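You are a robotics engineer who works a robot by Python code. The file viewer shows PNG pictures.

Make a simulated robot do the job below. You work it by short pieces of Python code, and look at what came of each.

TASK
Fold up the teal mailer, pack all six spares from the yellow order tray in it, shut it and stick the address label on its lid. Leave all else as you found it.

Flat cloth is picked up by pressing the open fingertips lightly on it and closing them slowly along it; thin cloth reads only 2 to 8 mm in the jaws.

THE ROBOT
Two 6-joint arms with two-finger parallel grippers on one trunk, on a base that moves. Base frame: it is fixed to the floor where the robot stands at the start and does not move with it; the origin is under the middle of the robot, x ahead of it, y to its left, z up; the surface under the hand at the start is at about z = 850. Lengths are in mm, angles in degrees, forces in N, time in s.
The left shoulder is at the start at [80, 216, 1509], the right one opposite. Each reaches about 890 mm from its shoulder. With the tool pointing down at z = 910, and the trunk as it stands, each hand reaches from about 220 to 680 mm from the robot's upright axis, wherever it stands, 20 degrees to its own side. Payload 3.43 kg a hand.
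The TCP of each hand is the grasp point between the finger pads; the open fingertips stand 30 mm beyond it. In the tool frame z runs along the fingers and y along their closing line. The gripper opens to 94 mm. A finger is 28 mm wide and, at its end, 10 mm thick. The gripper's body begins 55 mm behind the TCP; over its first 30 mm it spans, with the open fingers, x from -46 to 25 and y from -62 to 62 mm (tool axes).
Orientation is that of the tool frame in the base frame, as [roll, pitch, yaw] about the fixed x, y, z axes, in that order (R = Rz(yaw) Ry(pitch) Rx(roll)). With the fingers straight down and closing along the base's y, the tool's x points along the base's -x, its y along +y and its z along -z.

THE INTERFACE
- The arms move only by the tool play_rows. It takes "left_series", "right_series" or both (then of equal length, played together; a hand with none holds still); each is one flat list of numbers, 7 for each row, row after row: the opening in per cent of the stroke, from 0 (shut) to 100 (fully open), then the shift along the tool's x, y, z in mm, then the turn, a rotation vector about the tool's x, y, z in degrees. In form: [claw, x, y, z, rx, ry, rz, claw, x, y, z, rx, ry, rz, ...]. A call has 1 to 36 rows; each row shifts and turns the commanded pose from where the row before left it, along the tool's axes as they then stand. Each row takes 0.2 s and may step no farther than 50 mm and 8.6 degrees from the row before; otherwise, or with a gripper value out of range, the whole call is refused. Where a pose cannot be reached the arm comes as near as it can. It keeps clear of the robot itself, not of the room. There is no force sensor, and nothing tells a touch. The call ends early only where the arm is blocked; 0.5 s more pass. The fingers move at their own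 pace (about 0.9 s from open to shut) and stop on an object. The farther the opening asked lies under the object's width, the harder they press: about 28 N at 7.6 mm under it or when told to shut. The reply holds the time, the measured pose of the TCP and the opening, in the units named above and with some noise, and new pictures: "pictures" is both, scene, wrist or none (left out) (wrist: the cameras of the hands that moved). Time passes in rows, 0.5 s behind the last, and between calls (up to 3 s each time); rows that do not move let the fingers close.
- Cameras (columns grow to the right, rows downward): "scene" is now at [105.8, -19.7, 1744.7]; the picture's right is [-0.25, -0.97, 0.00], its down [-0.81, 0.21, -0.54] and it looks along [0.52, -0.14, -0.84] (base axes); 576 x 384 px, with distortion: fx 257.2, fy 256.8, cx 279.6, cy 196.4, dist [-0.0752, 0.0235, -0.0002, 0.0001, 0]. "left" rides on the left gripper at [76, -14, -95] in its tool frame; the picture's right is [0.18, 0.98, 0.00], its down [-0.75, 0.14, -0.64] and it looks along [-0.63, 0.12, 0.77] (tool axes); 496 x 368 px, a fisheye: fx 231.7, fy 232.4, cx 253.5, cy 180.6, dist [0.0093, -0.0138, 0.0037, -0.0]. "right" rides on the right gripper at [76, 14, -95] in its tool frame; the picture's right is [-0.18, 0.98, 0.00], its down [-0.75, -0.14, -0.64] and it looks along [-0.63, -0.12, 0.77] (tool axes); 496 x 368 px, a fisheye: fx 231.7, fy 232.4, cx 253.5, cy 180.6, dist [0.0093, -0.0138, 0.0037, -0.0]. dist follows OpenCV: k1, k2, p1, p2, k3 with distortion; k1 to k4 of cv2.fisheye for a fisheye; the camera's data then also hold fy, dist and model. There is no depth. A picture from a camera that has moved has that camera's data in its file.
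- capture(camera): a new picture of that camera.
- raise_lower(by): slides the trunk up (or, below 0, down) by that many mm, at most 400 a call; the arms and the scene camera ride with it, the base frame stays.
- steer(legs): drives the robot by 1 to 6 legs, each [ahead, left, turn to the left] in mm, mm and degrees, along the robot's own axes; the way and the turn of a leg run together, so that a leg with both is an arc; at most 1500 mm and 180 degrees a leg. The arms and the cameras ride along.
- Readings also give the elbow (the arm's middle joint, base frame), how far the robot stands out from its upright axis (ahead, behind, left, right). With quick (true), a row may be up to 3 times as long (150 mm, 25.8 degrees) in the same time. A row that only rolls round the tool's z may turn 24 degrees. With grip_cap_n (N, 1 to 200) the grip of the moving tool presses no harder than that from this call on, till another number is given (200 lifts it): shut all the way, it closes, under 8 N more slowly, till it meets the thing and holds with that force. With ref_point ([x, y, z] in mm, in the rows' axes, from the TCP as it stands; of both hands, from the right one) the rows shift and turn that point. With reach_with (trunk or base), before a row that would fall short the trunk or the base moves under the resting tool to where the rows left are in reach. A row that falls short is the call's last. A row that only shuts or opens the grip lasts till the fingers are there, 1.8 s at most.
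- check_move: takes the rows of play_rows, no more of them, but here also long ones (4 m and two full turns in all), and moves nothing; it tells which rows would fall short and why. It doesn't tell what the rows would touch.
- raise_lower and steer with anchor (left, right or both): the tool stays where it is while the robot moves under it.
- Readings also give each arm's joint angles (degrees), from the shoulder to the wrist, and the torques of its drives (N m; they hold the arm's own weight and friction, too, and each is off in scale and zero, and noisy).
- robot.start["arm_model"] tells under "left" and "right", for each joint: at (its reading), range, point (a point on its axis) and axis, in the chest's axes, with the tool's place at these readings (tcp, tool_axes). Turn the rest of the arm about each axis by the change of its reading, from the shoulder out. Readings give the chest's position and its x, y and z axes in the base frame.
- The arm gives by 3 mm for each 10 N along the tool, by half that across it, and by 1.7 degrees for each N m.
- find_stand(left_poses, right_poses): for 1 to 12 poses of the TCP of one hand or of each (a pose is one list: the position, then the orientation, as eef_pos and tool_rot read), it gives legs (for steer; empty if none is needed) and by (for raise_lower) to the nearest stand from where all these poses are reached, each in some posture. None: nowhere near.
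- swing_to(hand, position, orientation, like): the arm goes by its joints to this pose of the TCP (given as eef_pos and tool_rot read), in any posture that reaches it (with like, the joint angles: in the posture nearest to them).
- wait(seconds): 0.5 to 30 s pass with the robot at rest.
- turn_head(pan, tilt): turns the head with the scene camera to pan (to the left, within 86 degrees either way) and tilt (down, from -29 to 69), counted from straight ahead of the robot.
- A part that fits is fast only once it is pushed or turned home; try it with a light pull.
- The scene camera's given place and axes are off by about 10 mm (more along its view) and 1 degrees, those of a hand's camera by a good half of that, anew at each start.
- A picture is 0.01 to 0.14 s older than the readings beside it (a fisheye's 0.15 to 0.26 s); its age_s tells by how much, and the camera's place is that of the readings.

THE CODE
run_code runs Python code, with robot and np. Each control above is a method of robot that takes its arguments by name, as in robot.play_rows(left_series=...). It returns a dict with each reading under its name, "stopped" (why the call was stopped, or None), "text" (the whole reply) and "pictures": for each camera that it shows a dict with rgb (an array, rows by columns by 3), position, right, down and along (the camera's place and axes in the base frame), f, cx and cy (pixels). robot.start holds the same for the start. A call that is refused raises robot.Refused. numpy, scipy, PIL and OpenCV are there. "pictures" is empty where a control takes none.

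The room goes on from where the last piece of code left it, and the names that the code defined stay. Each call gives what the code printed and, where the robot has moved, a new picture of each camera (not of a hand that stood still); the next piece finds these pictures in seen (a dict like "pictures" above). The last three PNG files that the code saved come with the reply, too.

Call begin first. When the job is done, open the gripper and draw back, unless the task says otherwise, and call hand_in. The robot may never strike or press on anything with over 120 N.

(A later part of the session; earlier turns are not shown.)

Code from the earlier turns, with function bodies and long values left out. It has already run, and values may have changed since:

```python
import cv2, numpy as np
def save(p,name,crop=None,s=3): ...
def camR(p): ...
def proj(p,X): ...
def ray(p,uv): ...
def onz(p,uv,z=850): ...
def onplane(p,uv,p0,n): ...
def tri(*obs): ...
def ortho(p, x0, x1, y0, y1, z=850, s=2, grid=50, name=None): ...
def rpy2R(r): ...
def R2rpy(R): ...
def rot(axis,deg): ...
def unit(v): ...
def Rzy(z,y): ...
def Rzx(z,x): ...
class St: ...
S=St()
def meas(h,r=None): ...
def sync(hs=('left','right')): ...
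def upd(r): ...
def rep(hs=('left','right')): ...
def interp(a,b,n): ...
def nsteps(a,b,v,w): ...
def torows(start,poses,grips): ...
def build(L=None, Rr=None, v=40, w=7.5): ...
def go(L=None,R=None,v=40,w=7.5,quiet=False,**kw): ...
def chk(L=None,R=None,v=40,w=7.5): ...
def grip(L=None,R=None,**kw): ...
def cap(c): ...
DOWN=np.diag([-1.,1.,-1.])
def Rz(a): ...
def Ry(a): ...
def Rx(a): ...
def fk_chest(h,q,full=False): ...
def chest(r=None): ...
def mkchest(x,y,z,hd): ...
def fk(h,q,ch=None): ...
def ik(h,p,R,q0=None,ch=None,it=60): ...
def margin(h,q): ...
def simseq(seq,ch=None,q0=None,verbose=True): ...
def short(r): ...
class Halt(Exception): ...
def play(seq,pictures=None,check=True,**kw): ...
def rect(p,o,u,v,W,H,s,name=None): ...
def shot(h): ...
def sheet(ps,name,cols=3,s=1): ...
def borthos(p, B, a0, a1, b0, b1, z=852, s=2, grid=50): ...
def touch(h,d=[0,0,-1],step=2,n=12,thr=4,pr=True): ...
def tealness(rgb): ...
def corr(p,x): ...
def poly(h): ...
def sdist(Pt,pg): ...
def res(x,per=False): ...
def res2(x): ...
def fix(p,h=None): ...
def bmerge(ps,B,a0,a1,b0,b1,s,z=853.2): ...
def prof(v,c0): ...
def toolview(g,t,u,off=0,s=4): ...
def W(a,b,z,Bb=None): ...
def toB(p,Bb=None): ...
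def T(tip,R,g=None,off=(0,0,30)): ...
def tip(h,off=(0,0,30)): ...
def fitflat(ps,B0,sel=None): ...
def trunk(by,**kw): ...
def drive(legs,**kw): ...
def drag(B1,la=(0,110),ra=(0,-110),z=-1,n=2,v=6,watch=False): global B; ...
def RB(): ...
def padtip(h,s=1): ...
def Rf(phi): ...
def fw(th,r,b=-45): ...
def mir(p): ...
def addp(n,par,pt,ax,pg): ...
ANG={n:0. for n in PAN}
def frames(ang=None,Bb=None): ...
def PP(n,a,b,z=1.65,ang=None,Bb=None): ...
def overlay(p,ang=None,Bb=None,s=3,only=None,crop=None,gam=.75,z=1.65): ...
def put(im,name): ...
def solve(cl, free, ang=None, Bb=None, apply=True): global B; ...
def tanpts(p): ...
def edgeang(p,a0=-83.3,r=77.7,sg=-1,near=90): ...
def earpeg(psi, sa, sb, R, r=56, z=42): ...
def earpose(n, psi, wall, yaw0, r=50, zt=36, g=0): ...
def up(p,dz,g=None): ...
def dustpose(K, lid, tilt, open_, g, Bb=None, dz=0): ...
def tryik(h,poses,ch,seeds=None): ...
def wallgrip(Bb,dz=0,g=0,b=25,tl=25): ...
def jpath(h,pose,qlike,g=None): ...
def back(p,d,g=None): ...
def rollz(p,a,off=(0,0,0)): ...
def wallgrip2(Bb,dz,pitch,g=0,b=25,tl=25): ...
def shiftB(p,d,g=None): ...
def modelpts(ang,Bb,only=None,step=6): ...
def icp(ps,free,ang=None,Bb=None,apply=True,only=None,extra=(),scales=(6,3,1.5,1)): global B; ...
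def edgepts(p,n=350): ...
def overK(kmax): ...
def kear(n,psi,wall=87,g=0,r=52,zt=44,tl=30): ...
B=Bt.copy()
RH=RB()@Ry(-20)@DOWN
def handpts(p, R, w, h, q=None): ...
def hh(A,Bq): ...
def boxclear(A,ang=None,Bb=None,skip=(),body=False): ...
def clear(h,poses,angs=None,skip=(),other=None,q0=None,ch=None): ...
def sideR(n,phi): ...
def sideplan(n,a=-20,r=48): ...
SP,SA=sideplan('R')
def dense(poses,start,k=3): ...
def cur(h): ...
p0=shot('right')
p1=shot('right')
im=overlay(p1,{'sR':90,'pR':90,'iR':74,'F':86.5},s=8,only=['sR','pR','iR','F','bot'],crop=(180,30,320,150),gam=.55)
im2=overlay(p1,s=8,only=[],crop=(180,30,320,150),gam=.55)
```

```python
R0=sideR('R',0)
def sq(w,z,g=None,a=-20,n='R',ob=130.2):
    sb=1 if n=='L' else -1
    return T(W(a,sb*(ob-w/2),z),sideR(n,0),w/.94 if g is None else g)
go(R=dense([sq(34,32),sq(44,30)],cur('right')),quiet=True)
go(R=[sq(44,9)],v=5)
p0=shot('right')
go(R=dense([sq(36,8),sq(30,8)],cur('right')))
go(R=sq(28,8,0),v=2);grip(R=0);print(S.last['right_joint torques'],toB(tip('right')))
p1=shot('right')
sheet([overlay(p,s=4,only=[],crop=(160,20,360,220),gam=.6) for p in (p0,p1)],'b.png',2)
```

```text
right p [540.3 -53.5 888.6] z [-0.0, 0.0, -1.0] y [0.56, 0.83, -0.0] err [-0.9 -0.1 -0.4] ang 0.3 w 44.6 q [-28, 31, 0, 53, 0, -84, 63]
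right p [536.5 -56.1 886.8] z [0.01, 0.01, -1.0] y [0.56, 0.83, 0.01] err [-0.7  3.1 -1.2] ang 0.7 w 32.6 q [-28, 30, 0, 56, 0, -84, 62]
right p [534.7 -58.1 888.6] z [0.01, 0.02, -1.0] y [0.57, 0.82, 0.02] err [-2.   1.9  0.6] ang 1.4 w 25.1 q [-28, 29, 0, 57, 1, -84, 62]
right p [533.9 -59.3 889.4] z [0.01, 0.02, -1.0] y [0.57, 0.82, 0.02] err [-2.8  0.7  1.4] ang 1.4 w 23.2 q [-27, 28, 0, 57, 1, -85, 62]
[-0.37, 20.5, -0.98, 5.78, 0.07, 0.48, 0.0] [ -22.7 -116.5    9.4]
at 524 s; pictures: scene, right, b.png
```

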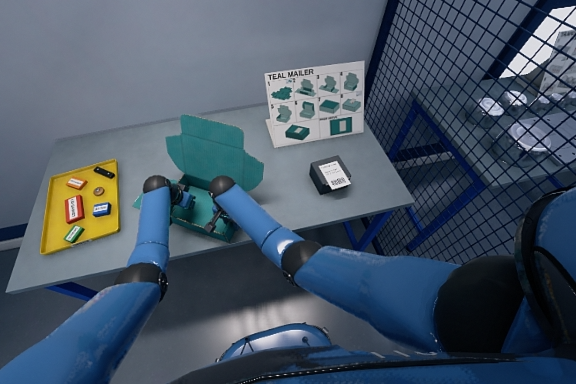

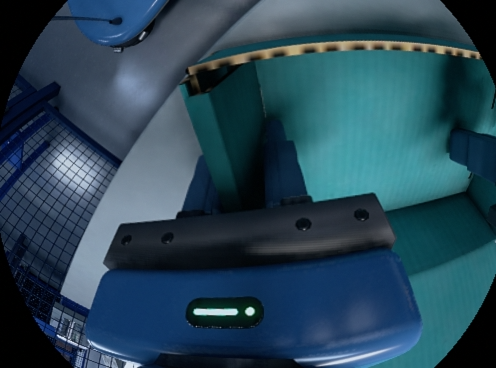

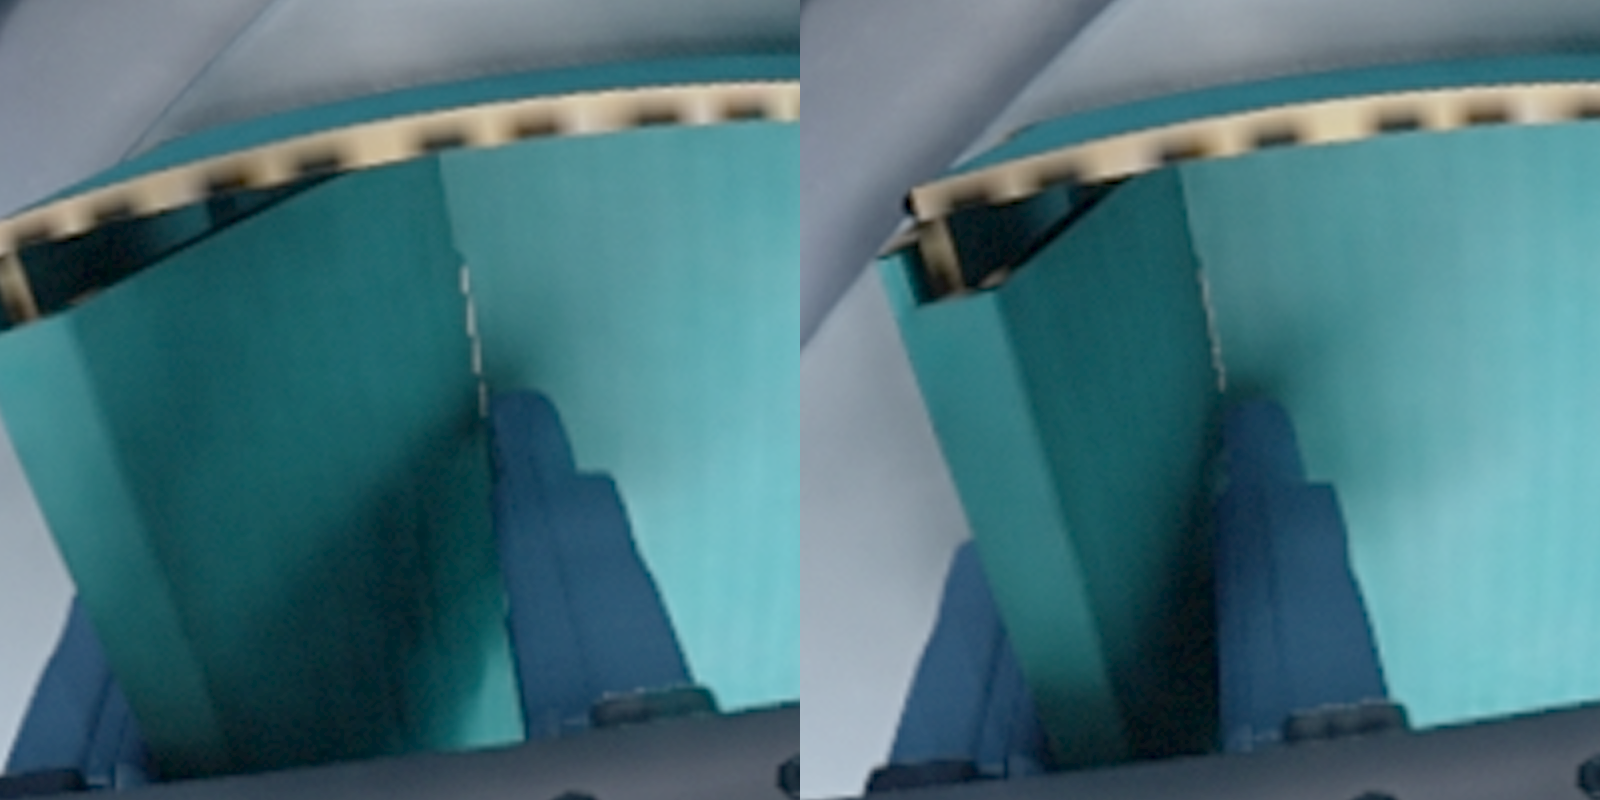

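```python
r=upd(robot.wait(seconds=3));print(r['right_grip_width'])
go(L=(S.cmd['left'][0]-[0,0,6],),v=3)
print(S.last['left_joint torques'],toB(tip('left')))
for k in range(4):
    go(R=shiftB(cur('right'),[0,-4,0]),v=2,quiet=True)
    print(k,S.last['right_grip_width'],toB(tip('right')),toB(S.cmd['right'][0]),S.last['right_joint torques'],toB(tip('left')))
    if S.last['right_grip_width']<13: break
p1=shot('right')
put(overlay(p1,s=4,only=['bot'],crop=(160,20,496,260),gam=.6),'b.png')
```

```text
17.1
left p [654.9  83.2 885.1] z [0.29, -0.18, -0.94] y [0.57, 0.82, 0.02] err [ 2.6  1.5 13.9] ang 1.1 w 0.0 q [-1, 31, 0, 50, 12, -64, -38]
[-4.6, 6.2, 0.05, -0.43, 1.04, -0.65, 0.09] [ 6.3 69.3  6.9]
0 15.9 [ -23.3 -120.3    8.4] [ -20.  -120.2   38. ] [-1.01, 17.66, -1.12, 6.44, 0.26, -0.17, 0.09] [ 6.4 69.4  6.9]
1 12.9 [ -21.7 -122.1    8.4] [ -20.  -124.2   38. ] [1.1, 17.56, -0.57, 6.05, 0.32, -1.16, -0.04] [ 6.3 69.2  6.9]
at 530 s; pictures: scene, right, b.png
```

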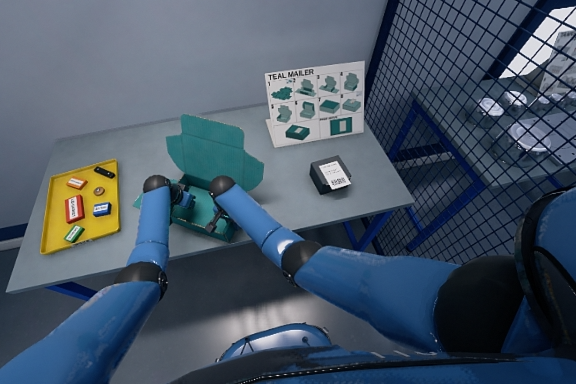

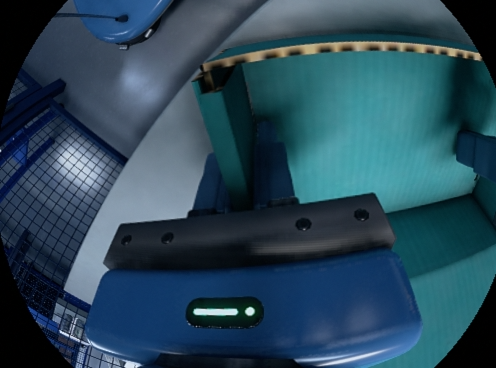

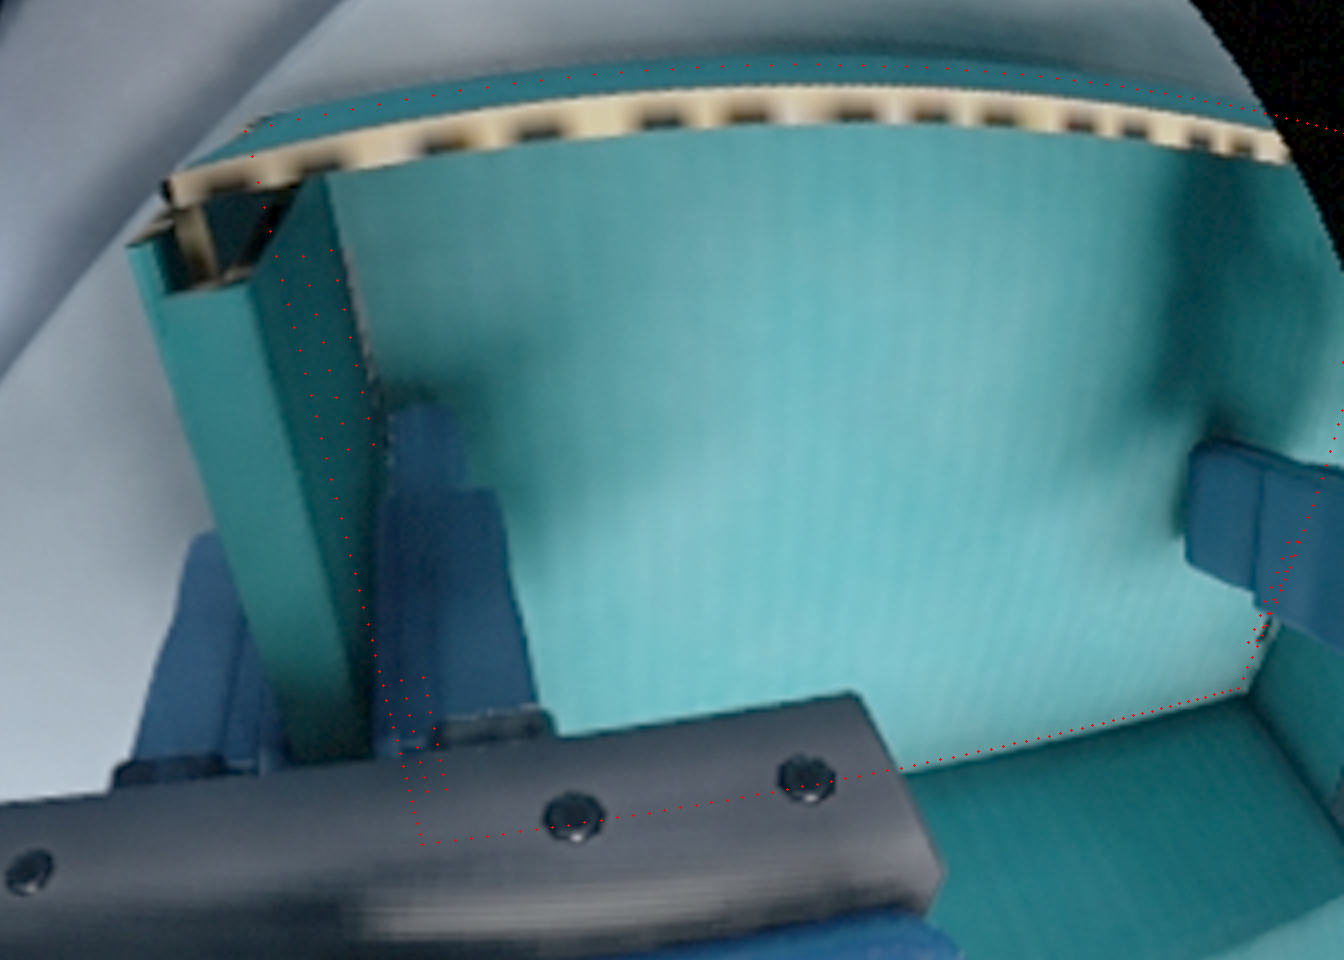

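```python
for k in range(3):
    r=upd(robot.wait(seconds=1.5));print(r['right_grip_width'],toB(tip('right')))
go(R=shiftB(cur('right'),[0,-3,0]),v=2,quiet=True)
for k in range(3):
    r=upd(robot.wait(seconds=1.5));print(r['right_grip_width'],toB(tip('right')))
p1=shot('right')
put(overlay(p1,s=6,only=[],crop=(160,20,360,200),gam=.6),'b.png')
```

```text
12.8 [ -21.7 -122.1    8.4]
12.8 [ -21.7 -122.1    8.4]
12.8 [ -21.7 -122.3    8.4]
12.9 [ -22.1 -123.1    8.6]
12.9 [ -22.1 -123.3    8.6]
12.9 [ -22.1 -123.3    8.6]
at 540 s; pictures: scene, b.png
```

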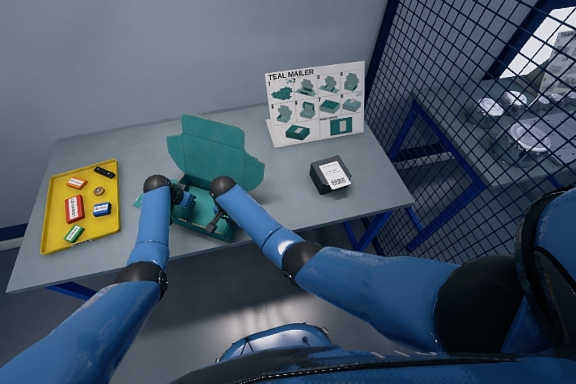

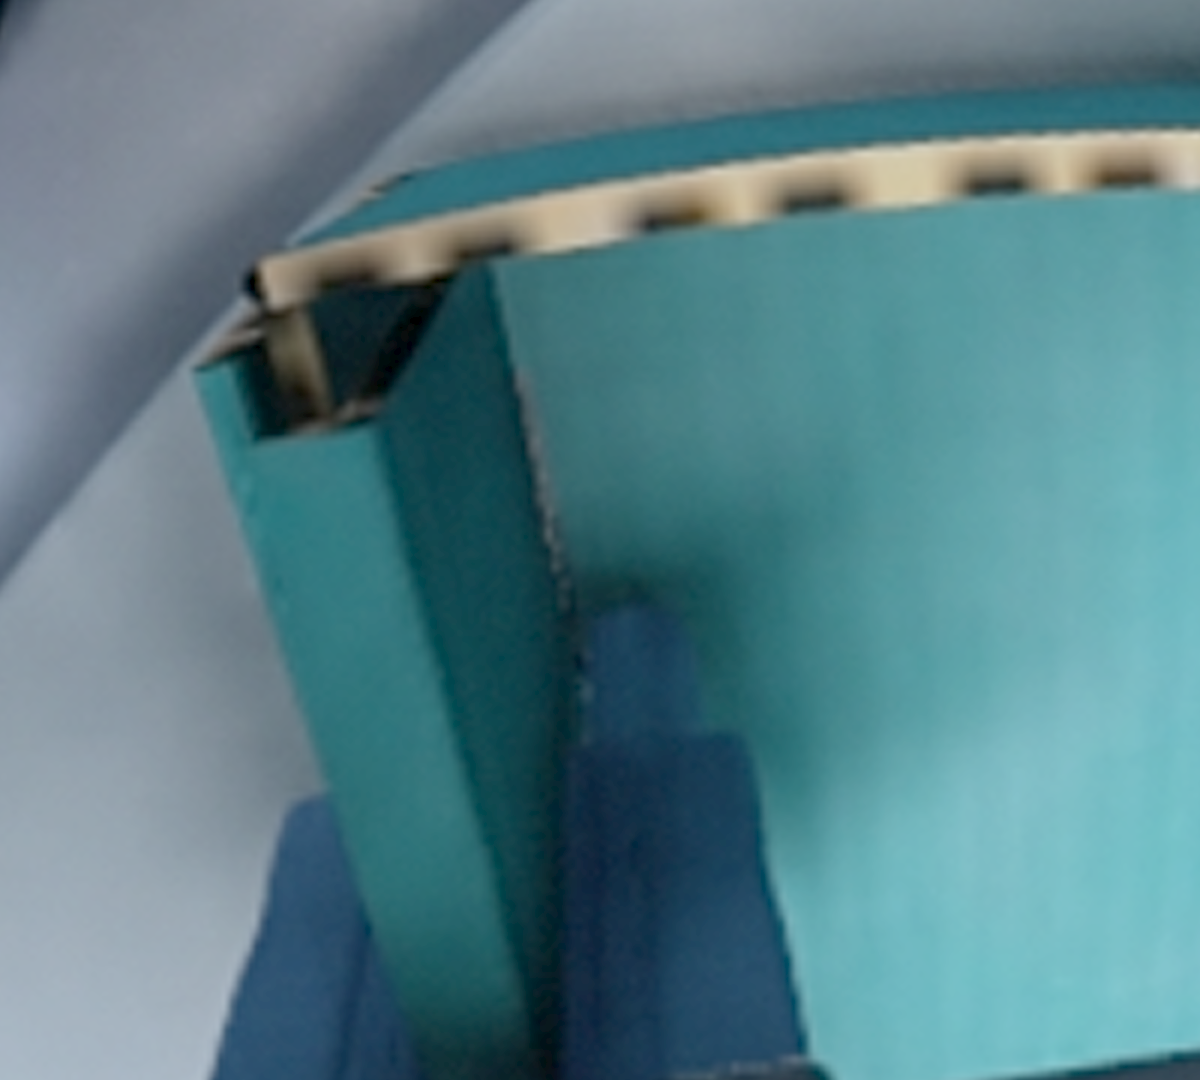

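```python
go(R=shiftB(cur('right'),[0,4,0]),L=(S.cmd['left'][0]+[0,0,6],),v=2,quiet=True)
grip(R=45)
p1=shot('right')
go(R=shiftB(cur('right'),[0,0,45]),v=10,quiet=True)
p2=shot('right')
sheet([overlay(p1,s=4,only=[],crop=(160,20,360,220),gam=.6),overlay(p2,s=4,only=[],crop=(160,20,360,220),gam=.6)],'b.png')
```

```text
right p [530.8 -64.7 888.3] z [0.0, -0.0, -1.0] y [0.57, 0.82, -0.0] err [-1.9  1.1  0.3] ang 0.2 w 41.9 q [-28, 28, 0, 58, 0, -86, 62]
at 546 s; pictures: scene, right, b.png
```

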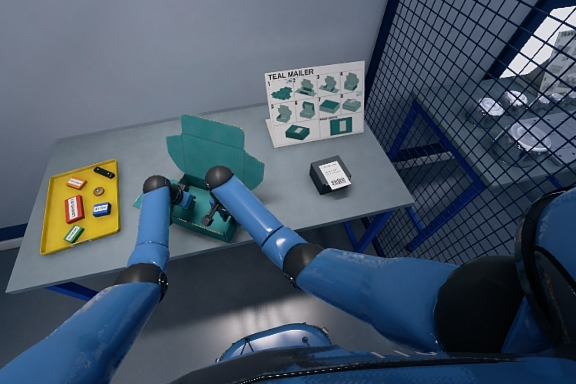

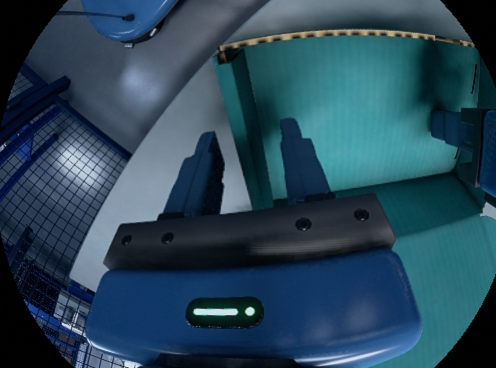

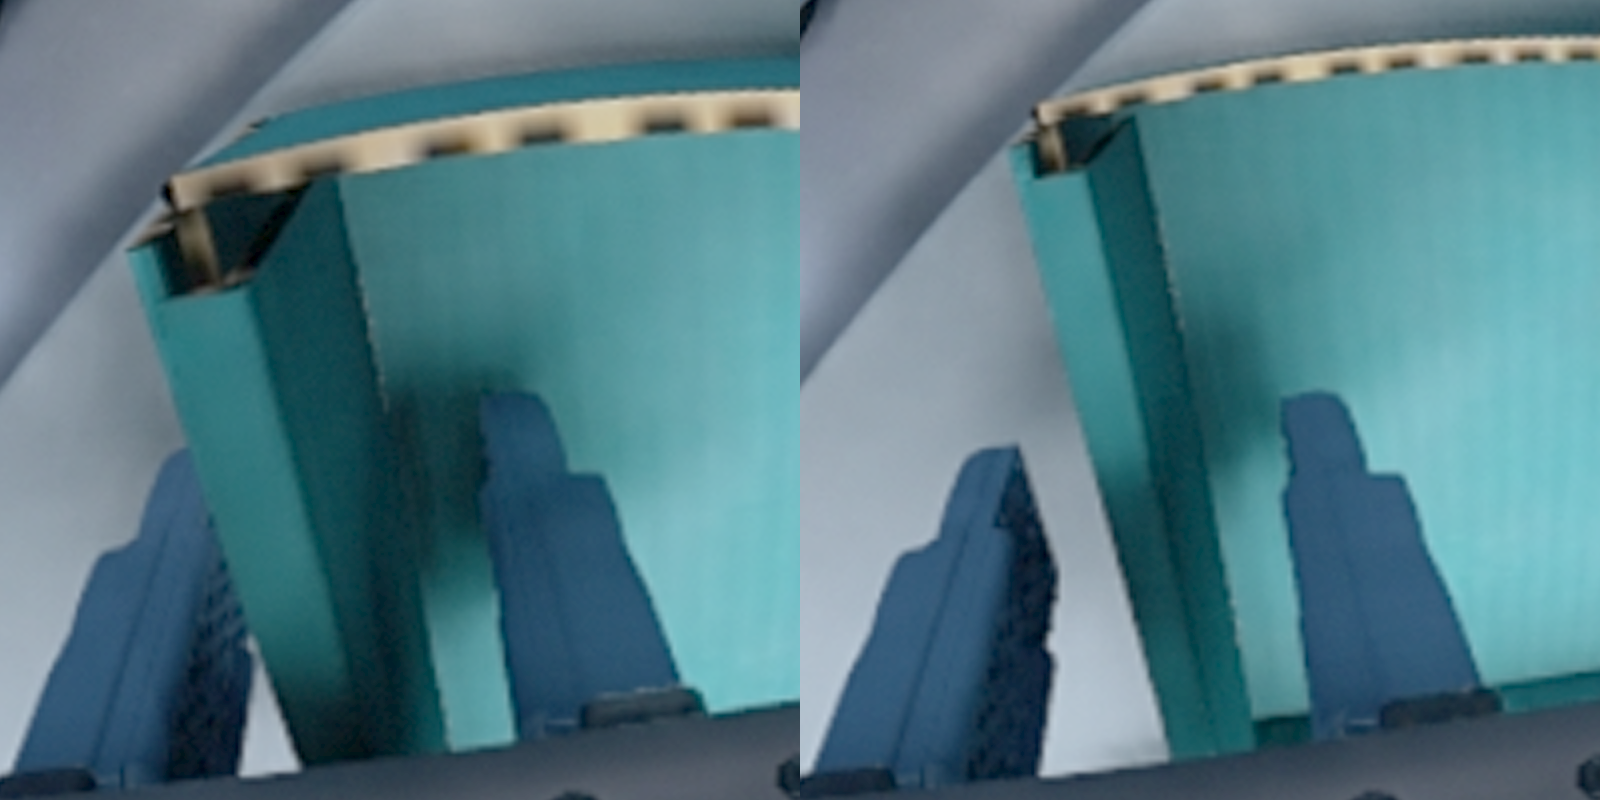

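```python
go(L=[T(W(-5,66,110),RH,0),T(W(-120,200,130),RH,100)],R=[T(W(-20,-123,110),sideR('R',0),100)],quiet=True)
Rv=RB()@Rx(-15)@Rz(-90)@DOWN
go(R=[T(W(-10,-150,110),Rv,100),T(W(-10,-165,45),Rv,100)])
p1=shot('right')
put(overlay(p1,s=3,only=[],gam=.6),'a.png')
put(overlay(p1,{'sR':90,'pR':90,'iR':90},s=3,only=['bot','sR','pR','iR','F','K'],gam=.6),'b.png')
```

```text
right small margin 2.8 [ -27.9   33.7    0.    65.2   -7.3 -112.2  150.8]
right p [523.  -97.3 921.1] z [-0.15, -0.22, -0.97] y [0.82, -0.57, 0.0] err [ 1.4  2.2 -2.9] ang 0.2 w 94.1 q [-27, 32, 0, 56, -7, -102, 152]
at 553 s; pictures: scene, right, left, a.png, b.png
```

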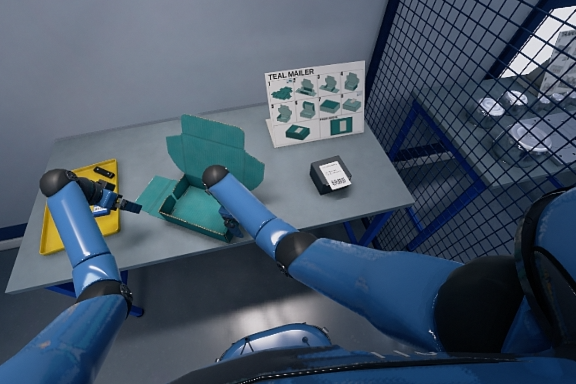

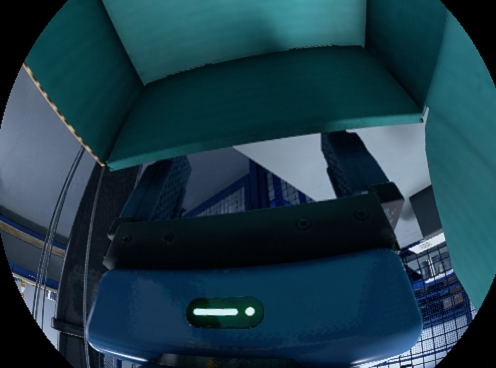

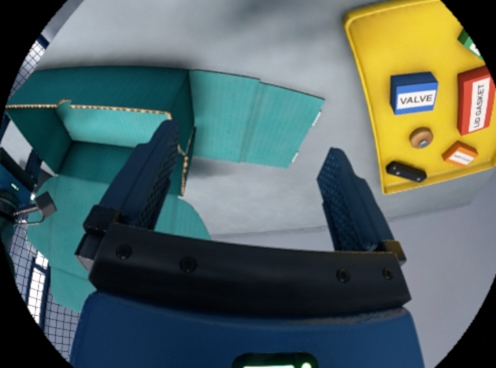

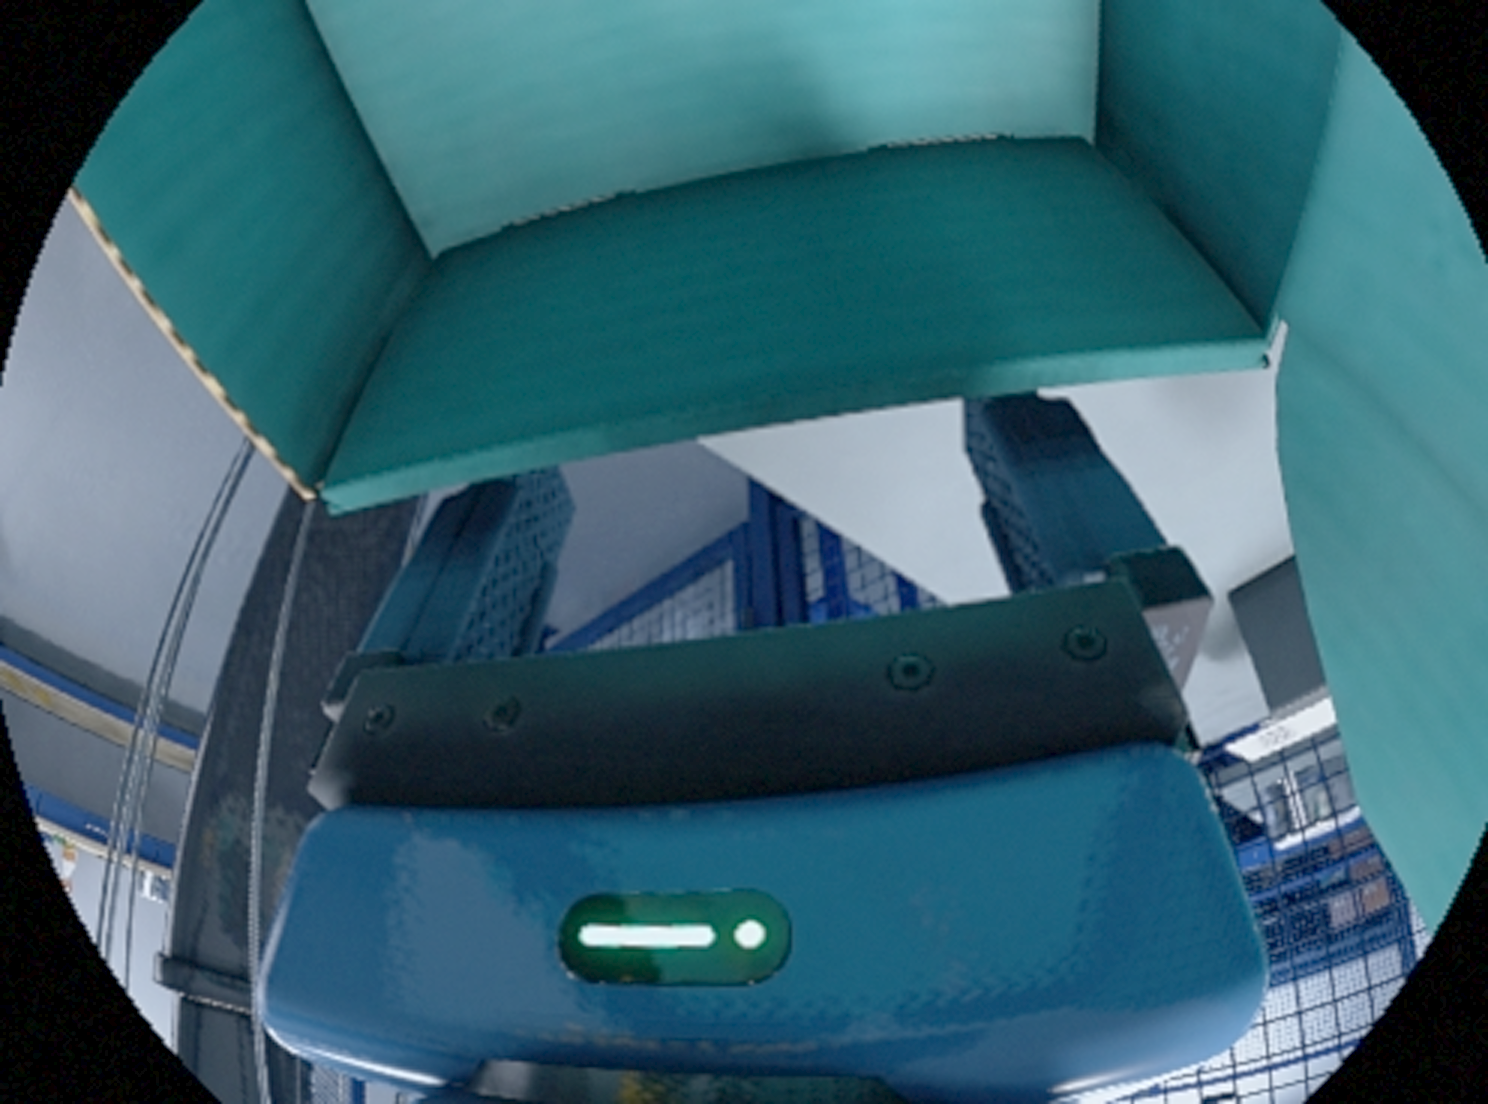

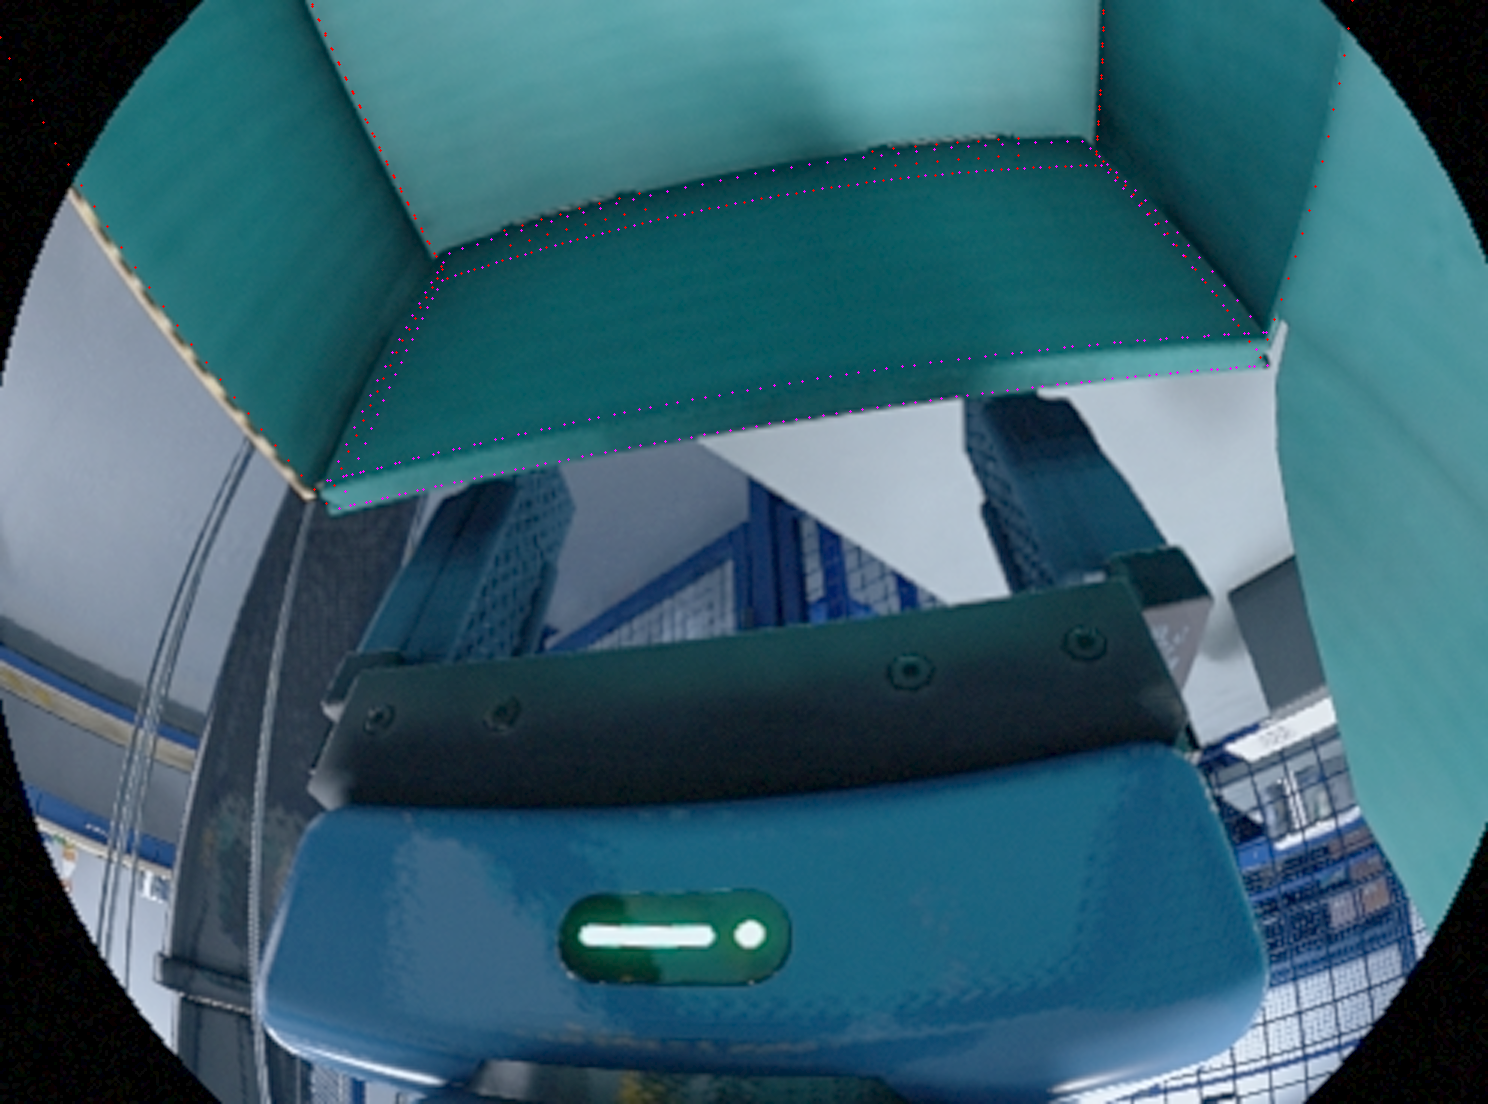

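```python
ANG.update(sR=90,pR=90,iR=90,feR=90,keR=90,F=87,K=90)
go(R=[T(W(-10,-150,110),Rv,100),T(W(-60,-100,120),RB()@Ry(-10)@DOWN,45)],quiet=True)
ps=[shot('left'),shot('right'),shot('scene')]
icp(ps,['x','y','yaw','K','lid','F'],scales=(3,2,1))
B0=B.copy();Bt=np.array([615,-25,35.])
kw=dict(b=-25,tl=20)
way=[B0+(Bt-B0)*k/10 for k in range(1,11)]
go(R=[back(wallgrip(B0,0,45,**kw),62),wallgrip(B0,0,45,**kw)],v=20,quiet=True);grip(R=0)
go(R=[wallgrip(b,1,**kw) for b in way],v=12,w=4)
go(R=wallgrip(Bt,0,**kw),quiet=True);grip(R=45,quiet=True);B=Bt.copy()
go(R=[back(wallgrip(Bt,0,45,**kw),55),T(W(-40,-50,115),RB()@Ry(-20)@DOWN,0)],quiet=True)
```

```text
right small margin 2.8 [ -27.9   33.7    0.    65.2   -7.3 -112.2  150.8]
{'x': (617.5, 0.2), 'y': (25.5, 0.1), 'yaw': (-34.8, 0.0), 'K': (90.3, 0.3), 'lid': (-21.0, 0.4), 'F': (87.0, 0.1)} med 0.37
right p [528.1  43.5 918. ] z [0.19, 0.27, -0.94] y [-0.82, 0.57, 0.0] err [-0.9 -0.7 -0.2] ang 0.5 w 7.0 q [-35, 26, 0, 66, 7, -73, -21]
right p [ 565.  -100.4  916.9] z [-0.19, 0.28, -0.94] y [-0.82, -0.57, 0.0] err [-2.   1.3 -2.3] ang 0.3 w 6.9 q [-15, 35, 0, 50, 19, -91, -110]
at 571 s; pictures: scene, right
```

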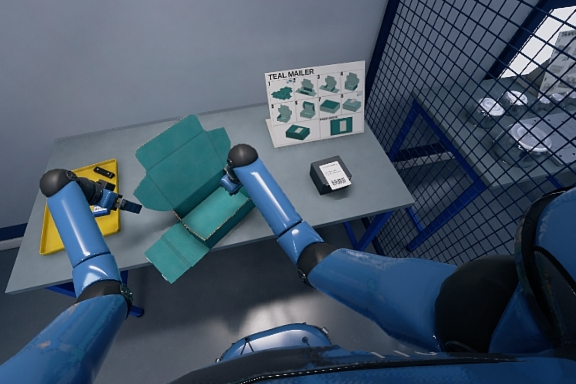

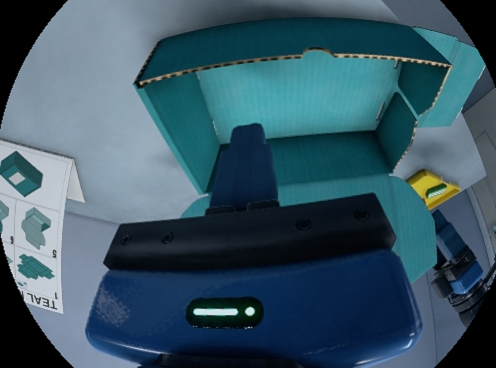

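```python
drive([[0,186,0]],anchor='right')
go(L=T(W(-20,170,130),RB()@Ry(-15)@Rx(-10)@DOWN,100),quiet=True)
ps=[shot('left'),shot('right'),shot('scene')]
icp(ps,['x','y','yaw','K','lid','F','keL','feL'],scales=(3,2,1))
put(overlay(ps[0],s=2.5),'a.png')
RH=RB()@Ry(-20)@DOWN
SP,SA=sideplan('L')
pre=[shiftB(SP[0],[0,20,150]),shiftB(SP[0],[0,32,50]),shiftB(SP[0],[0,30,0]),SP[0]]
r_=chk(L=pre+SP[:6]);print(simseq(build(pre+SP)),simseq(build(None,T(W(5,-62,-7),RH,0))))
print([ (SP[k][0]+SP[k][1]@[-14,57,30]) for k in range(5)])
```

```text
base [-6.7, 97.3, 0.1] None
{'x': (613.2, 0.2), 'y': (-21.7, 0.2), 'yaw': (34.9, 0.0), 'K': (90.9, 0.3), 'lid': (-21.5, 0.5), 'F': (88.8, 0.2), 'keL': (83.9, 0.3), 'feL': (83.6, 0.3)} med 0.60
every row is in reach
True True
[array([412.7, 255.7, 737.4]), array([412.4, 256.1, 748.5]), array([413.2, 255. , 770.6]), array([417. , 249.6, 798.8]), array([424.8, 238.3, 828.9])]
at 579 s; pictures: scene, left, a.png
```

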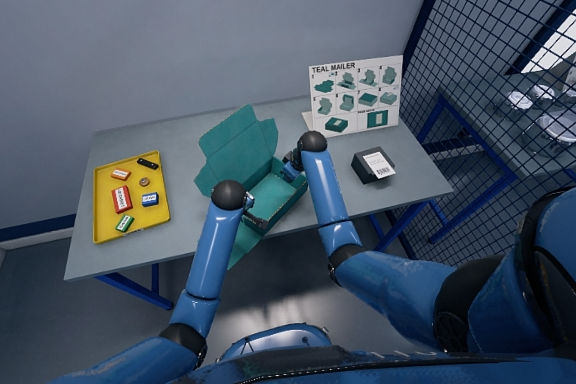

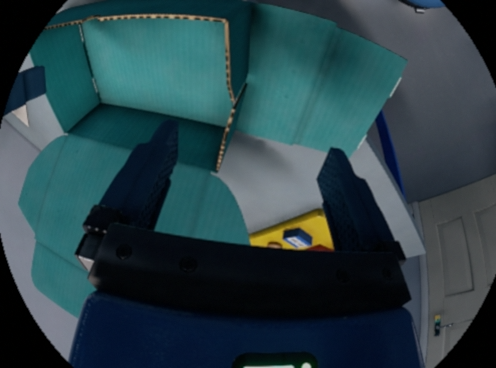

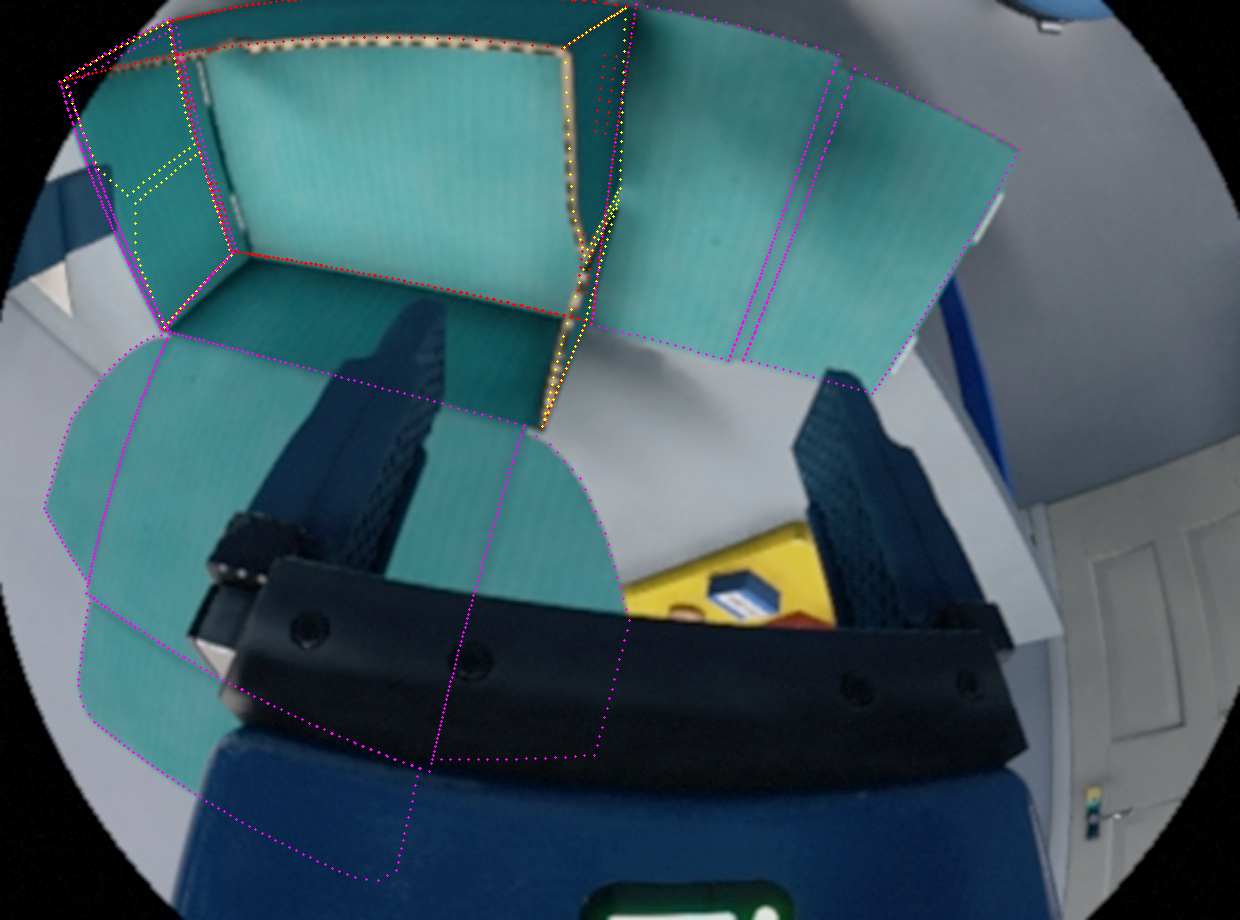

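```python
sheet([overlay(ps[0],s=8,only=[],crop=(40,10,130,130),gam=.6),overlay(ps[0],s=8,only=['bot','iR'],crop=(40,10,130,130),gam=.6)],'a.png')
sheet([overlay(ps[1],s=7,only=[],crop=(130,50,240,210),gam=.6),overlay(ps[1],s=7,only=['bot','iR'],crop=(130,50,240,210),gam=.6)],'b.png')
```

```text
at 579 s; pictures: a.png, b.png
```

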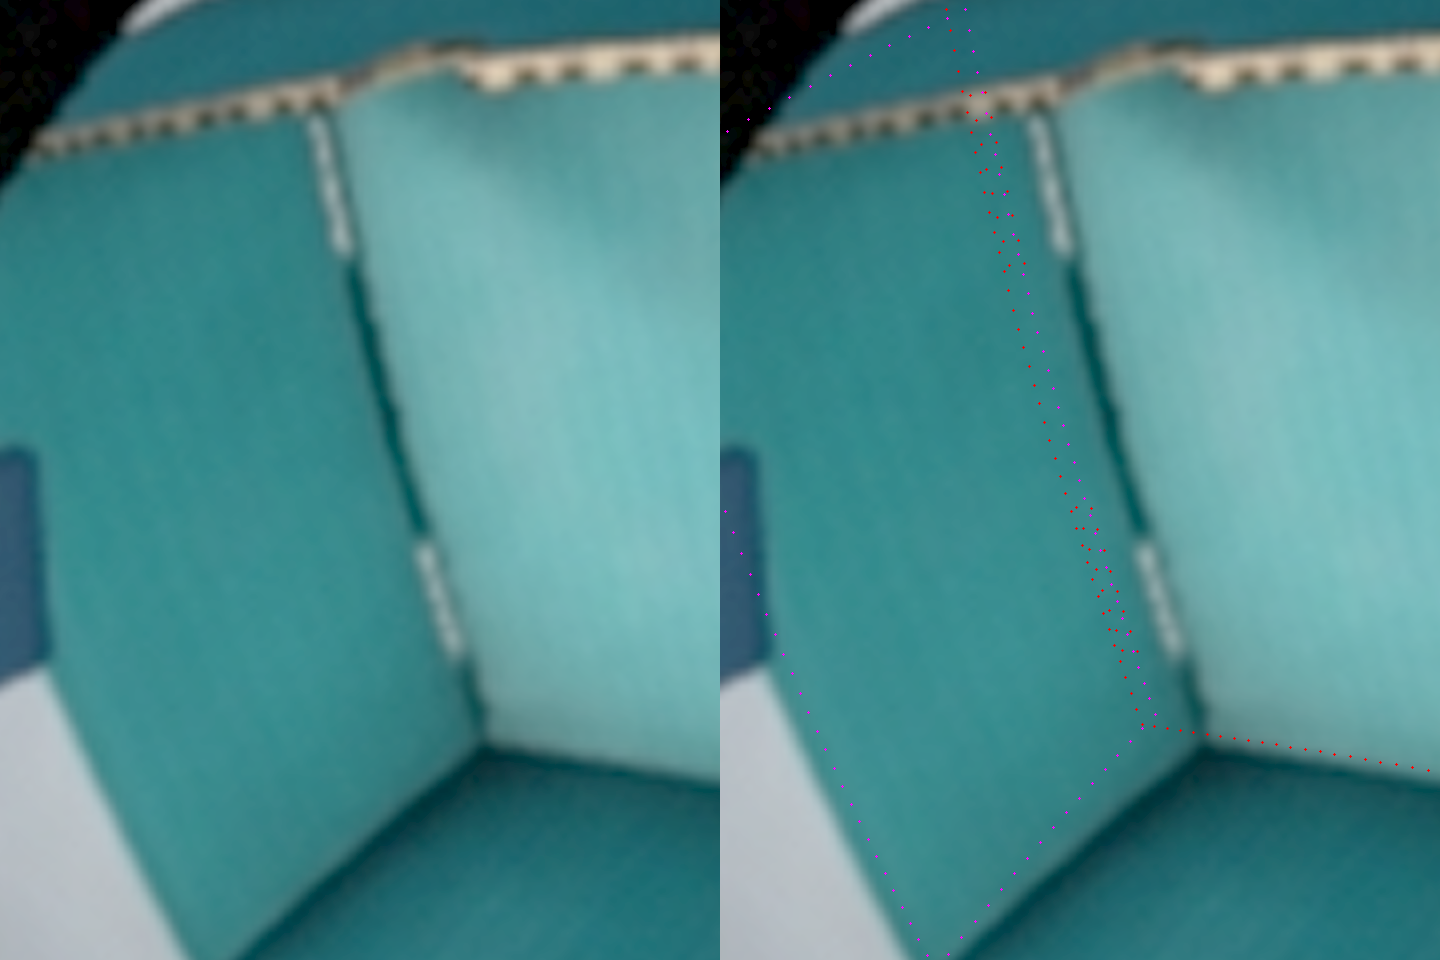

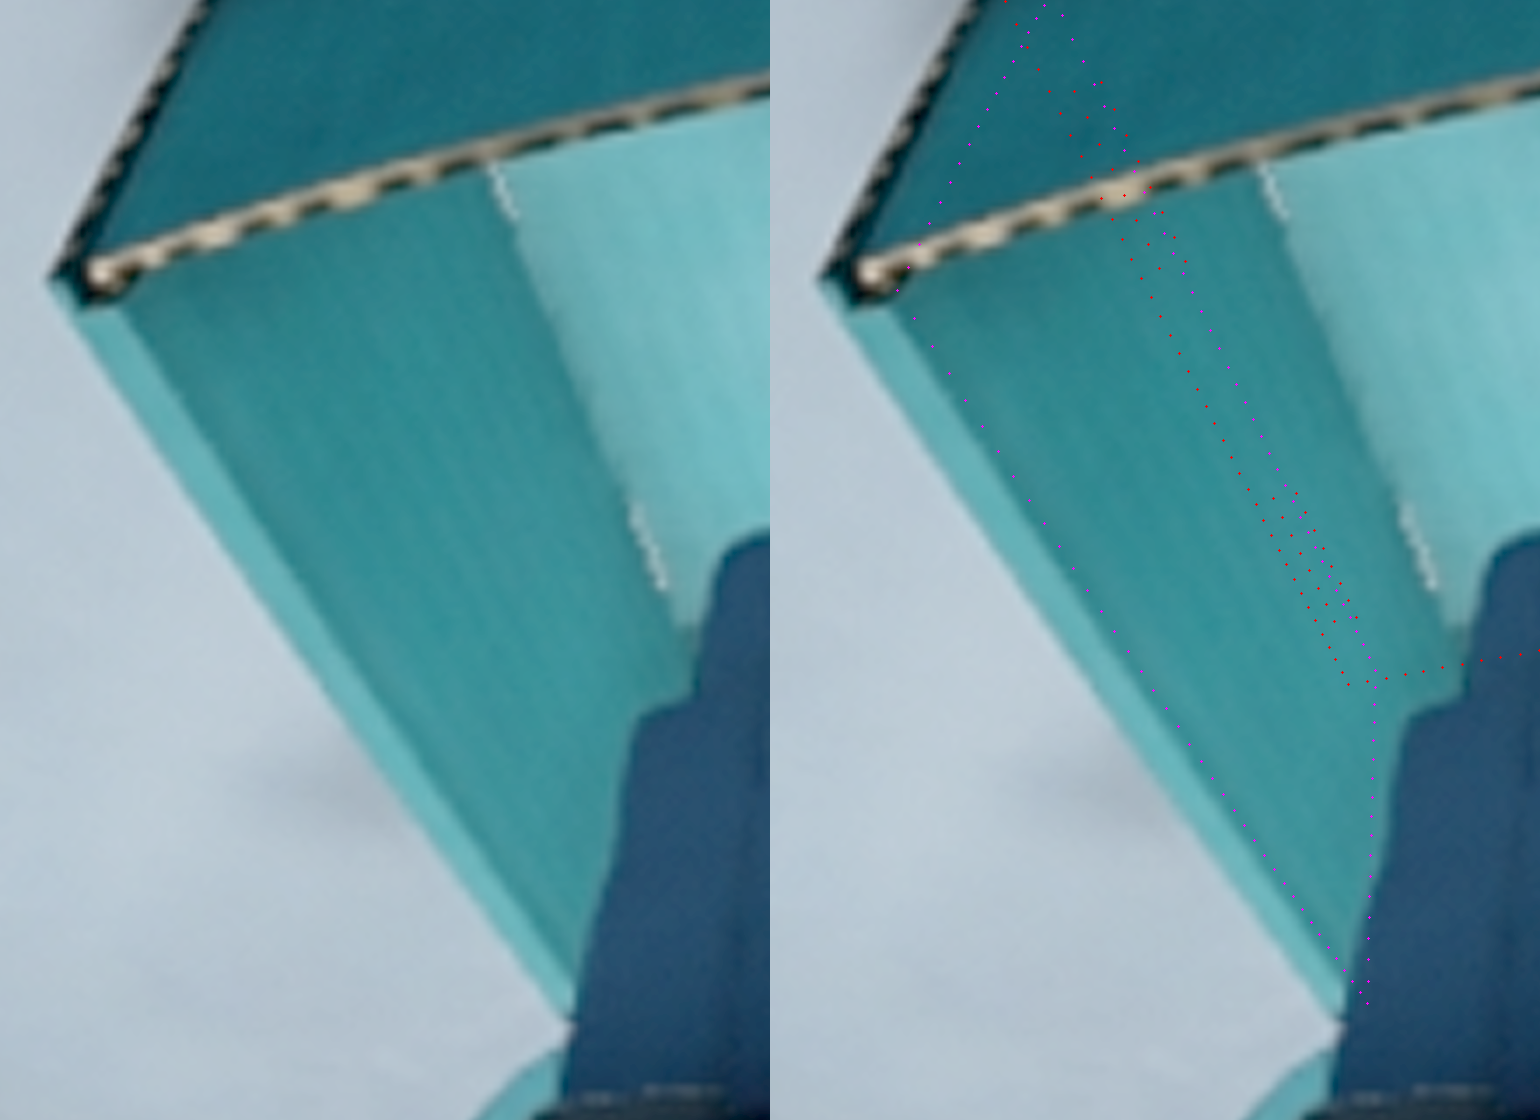

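```python
qq=[ps[1]]
for k in range(2):
    robot.wait(seconds=4);qq.append(shot('right'))
sheet([overlay(p,s=5,only=[],crop=(130,50,240,210),gam=.6) for p in qq],'b.png')
```

```text
at 589 s; pictures: scene, b.png
```

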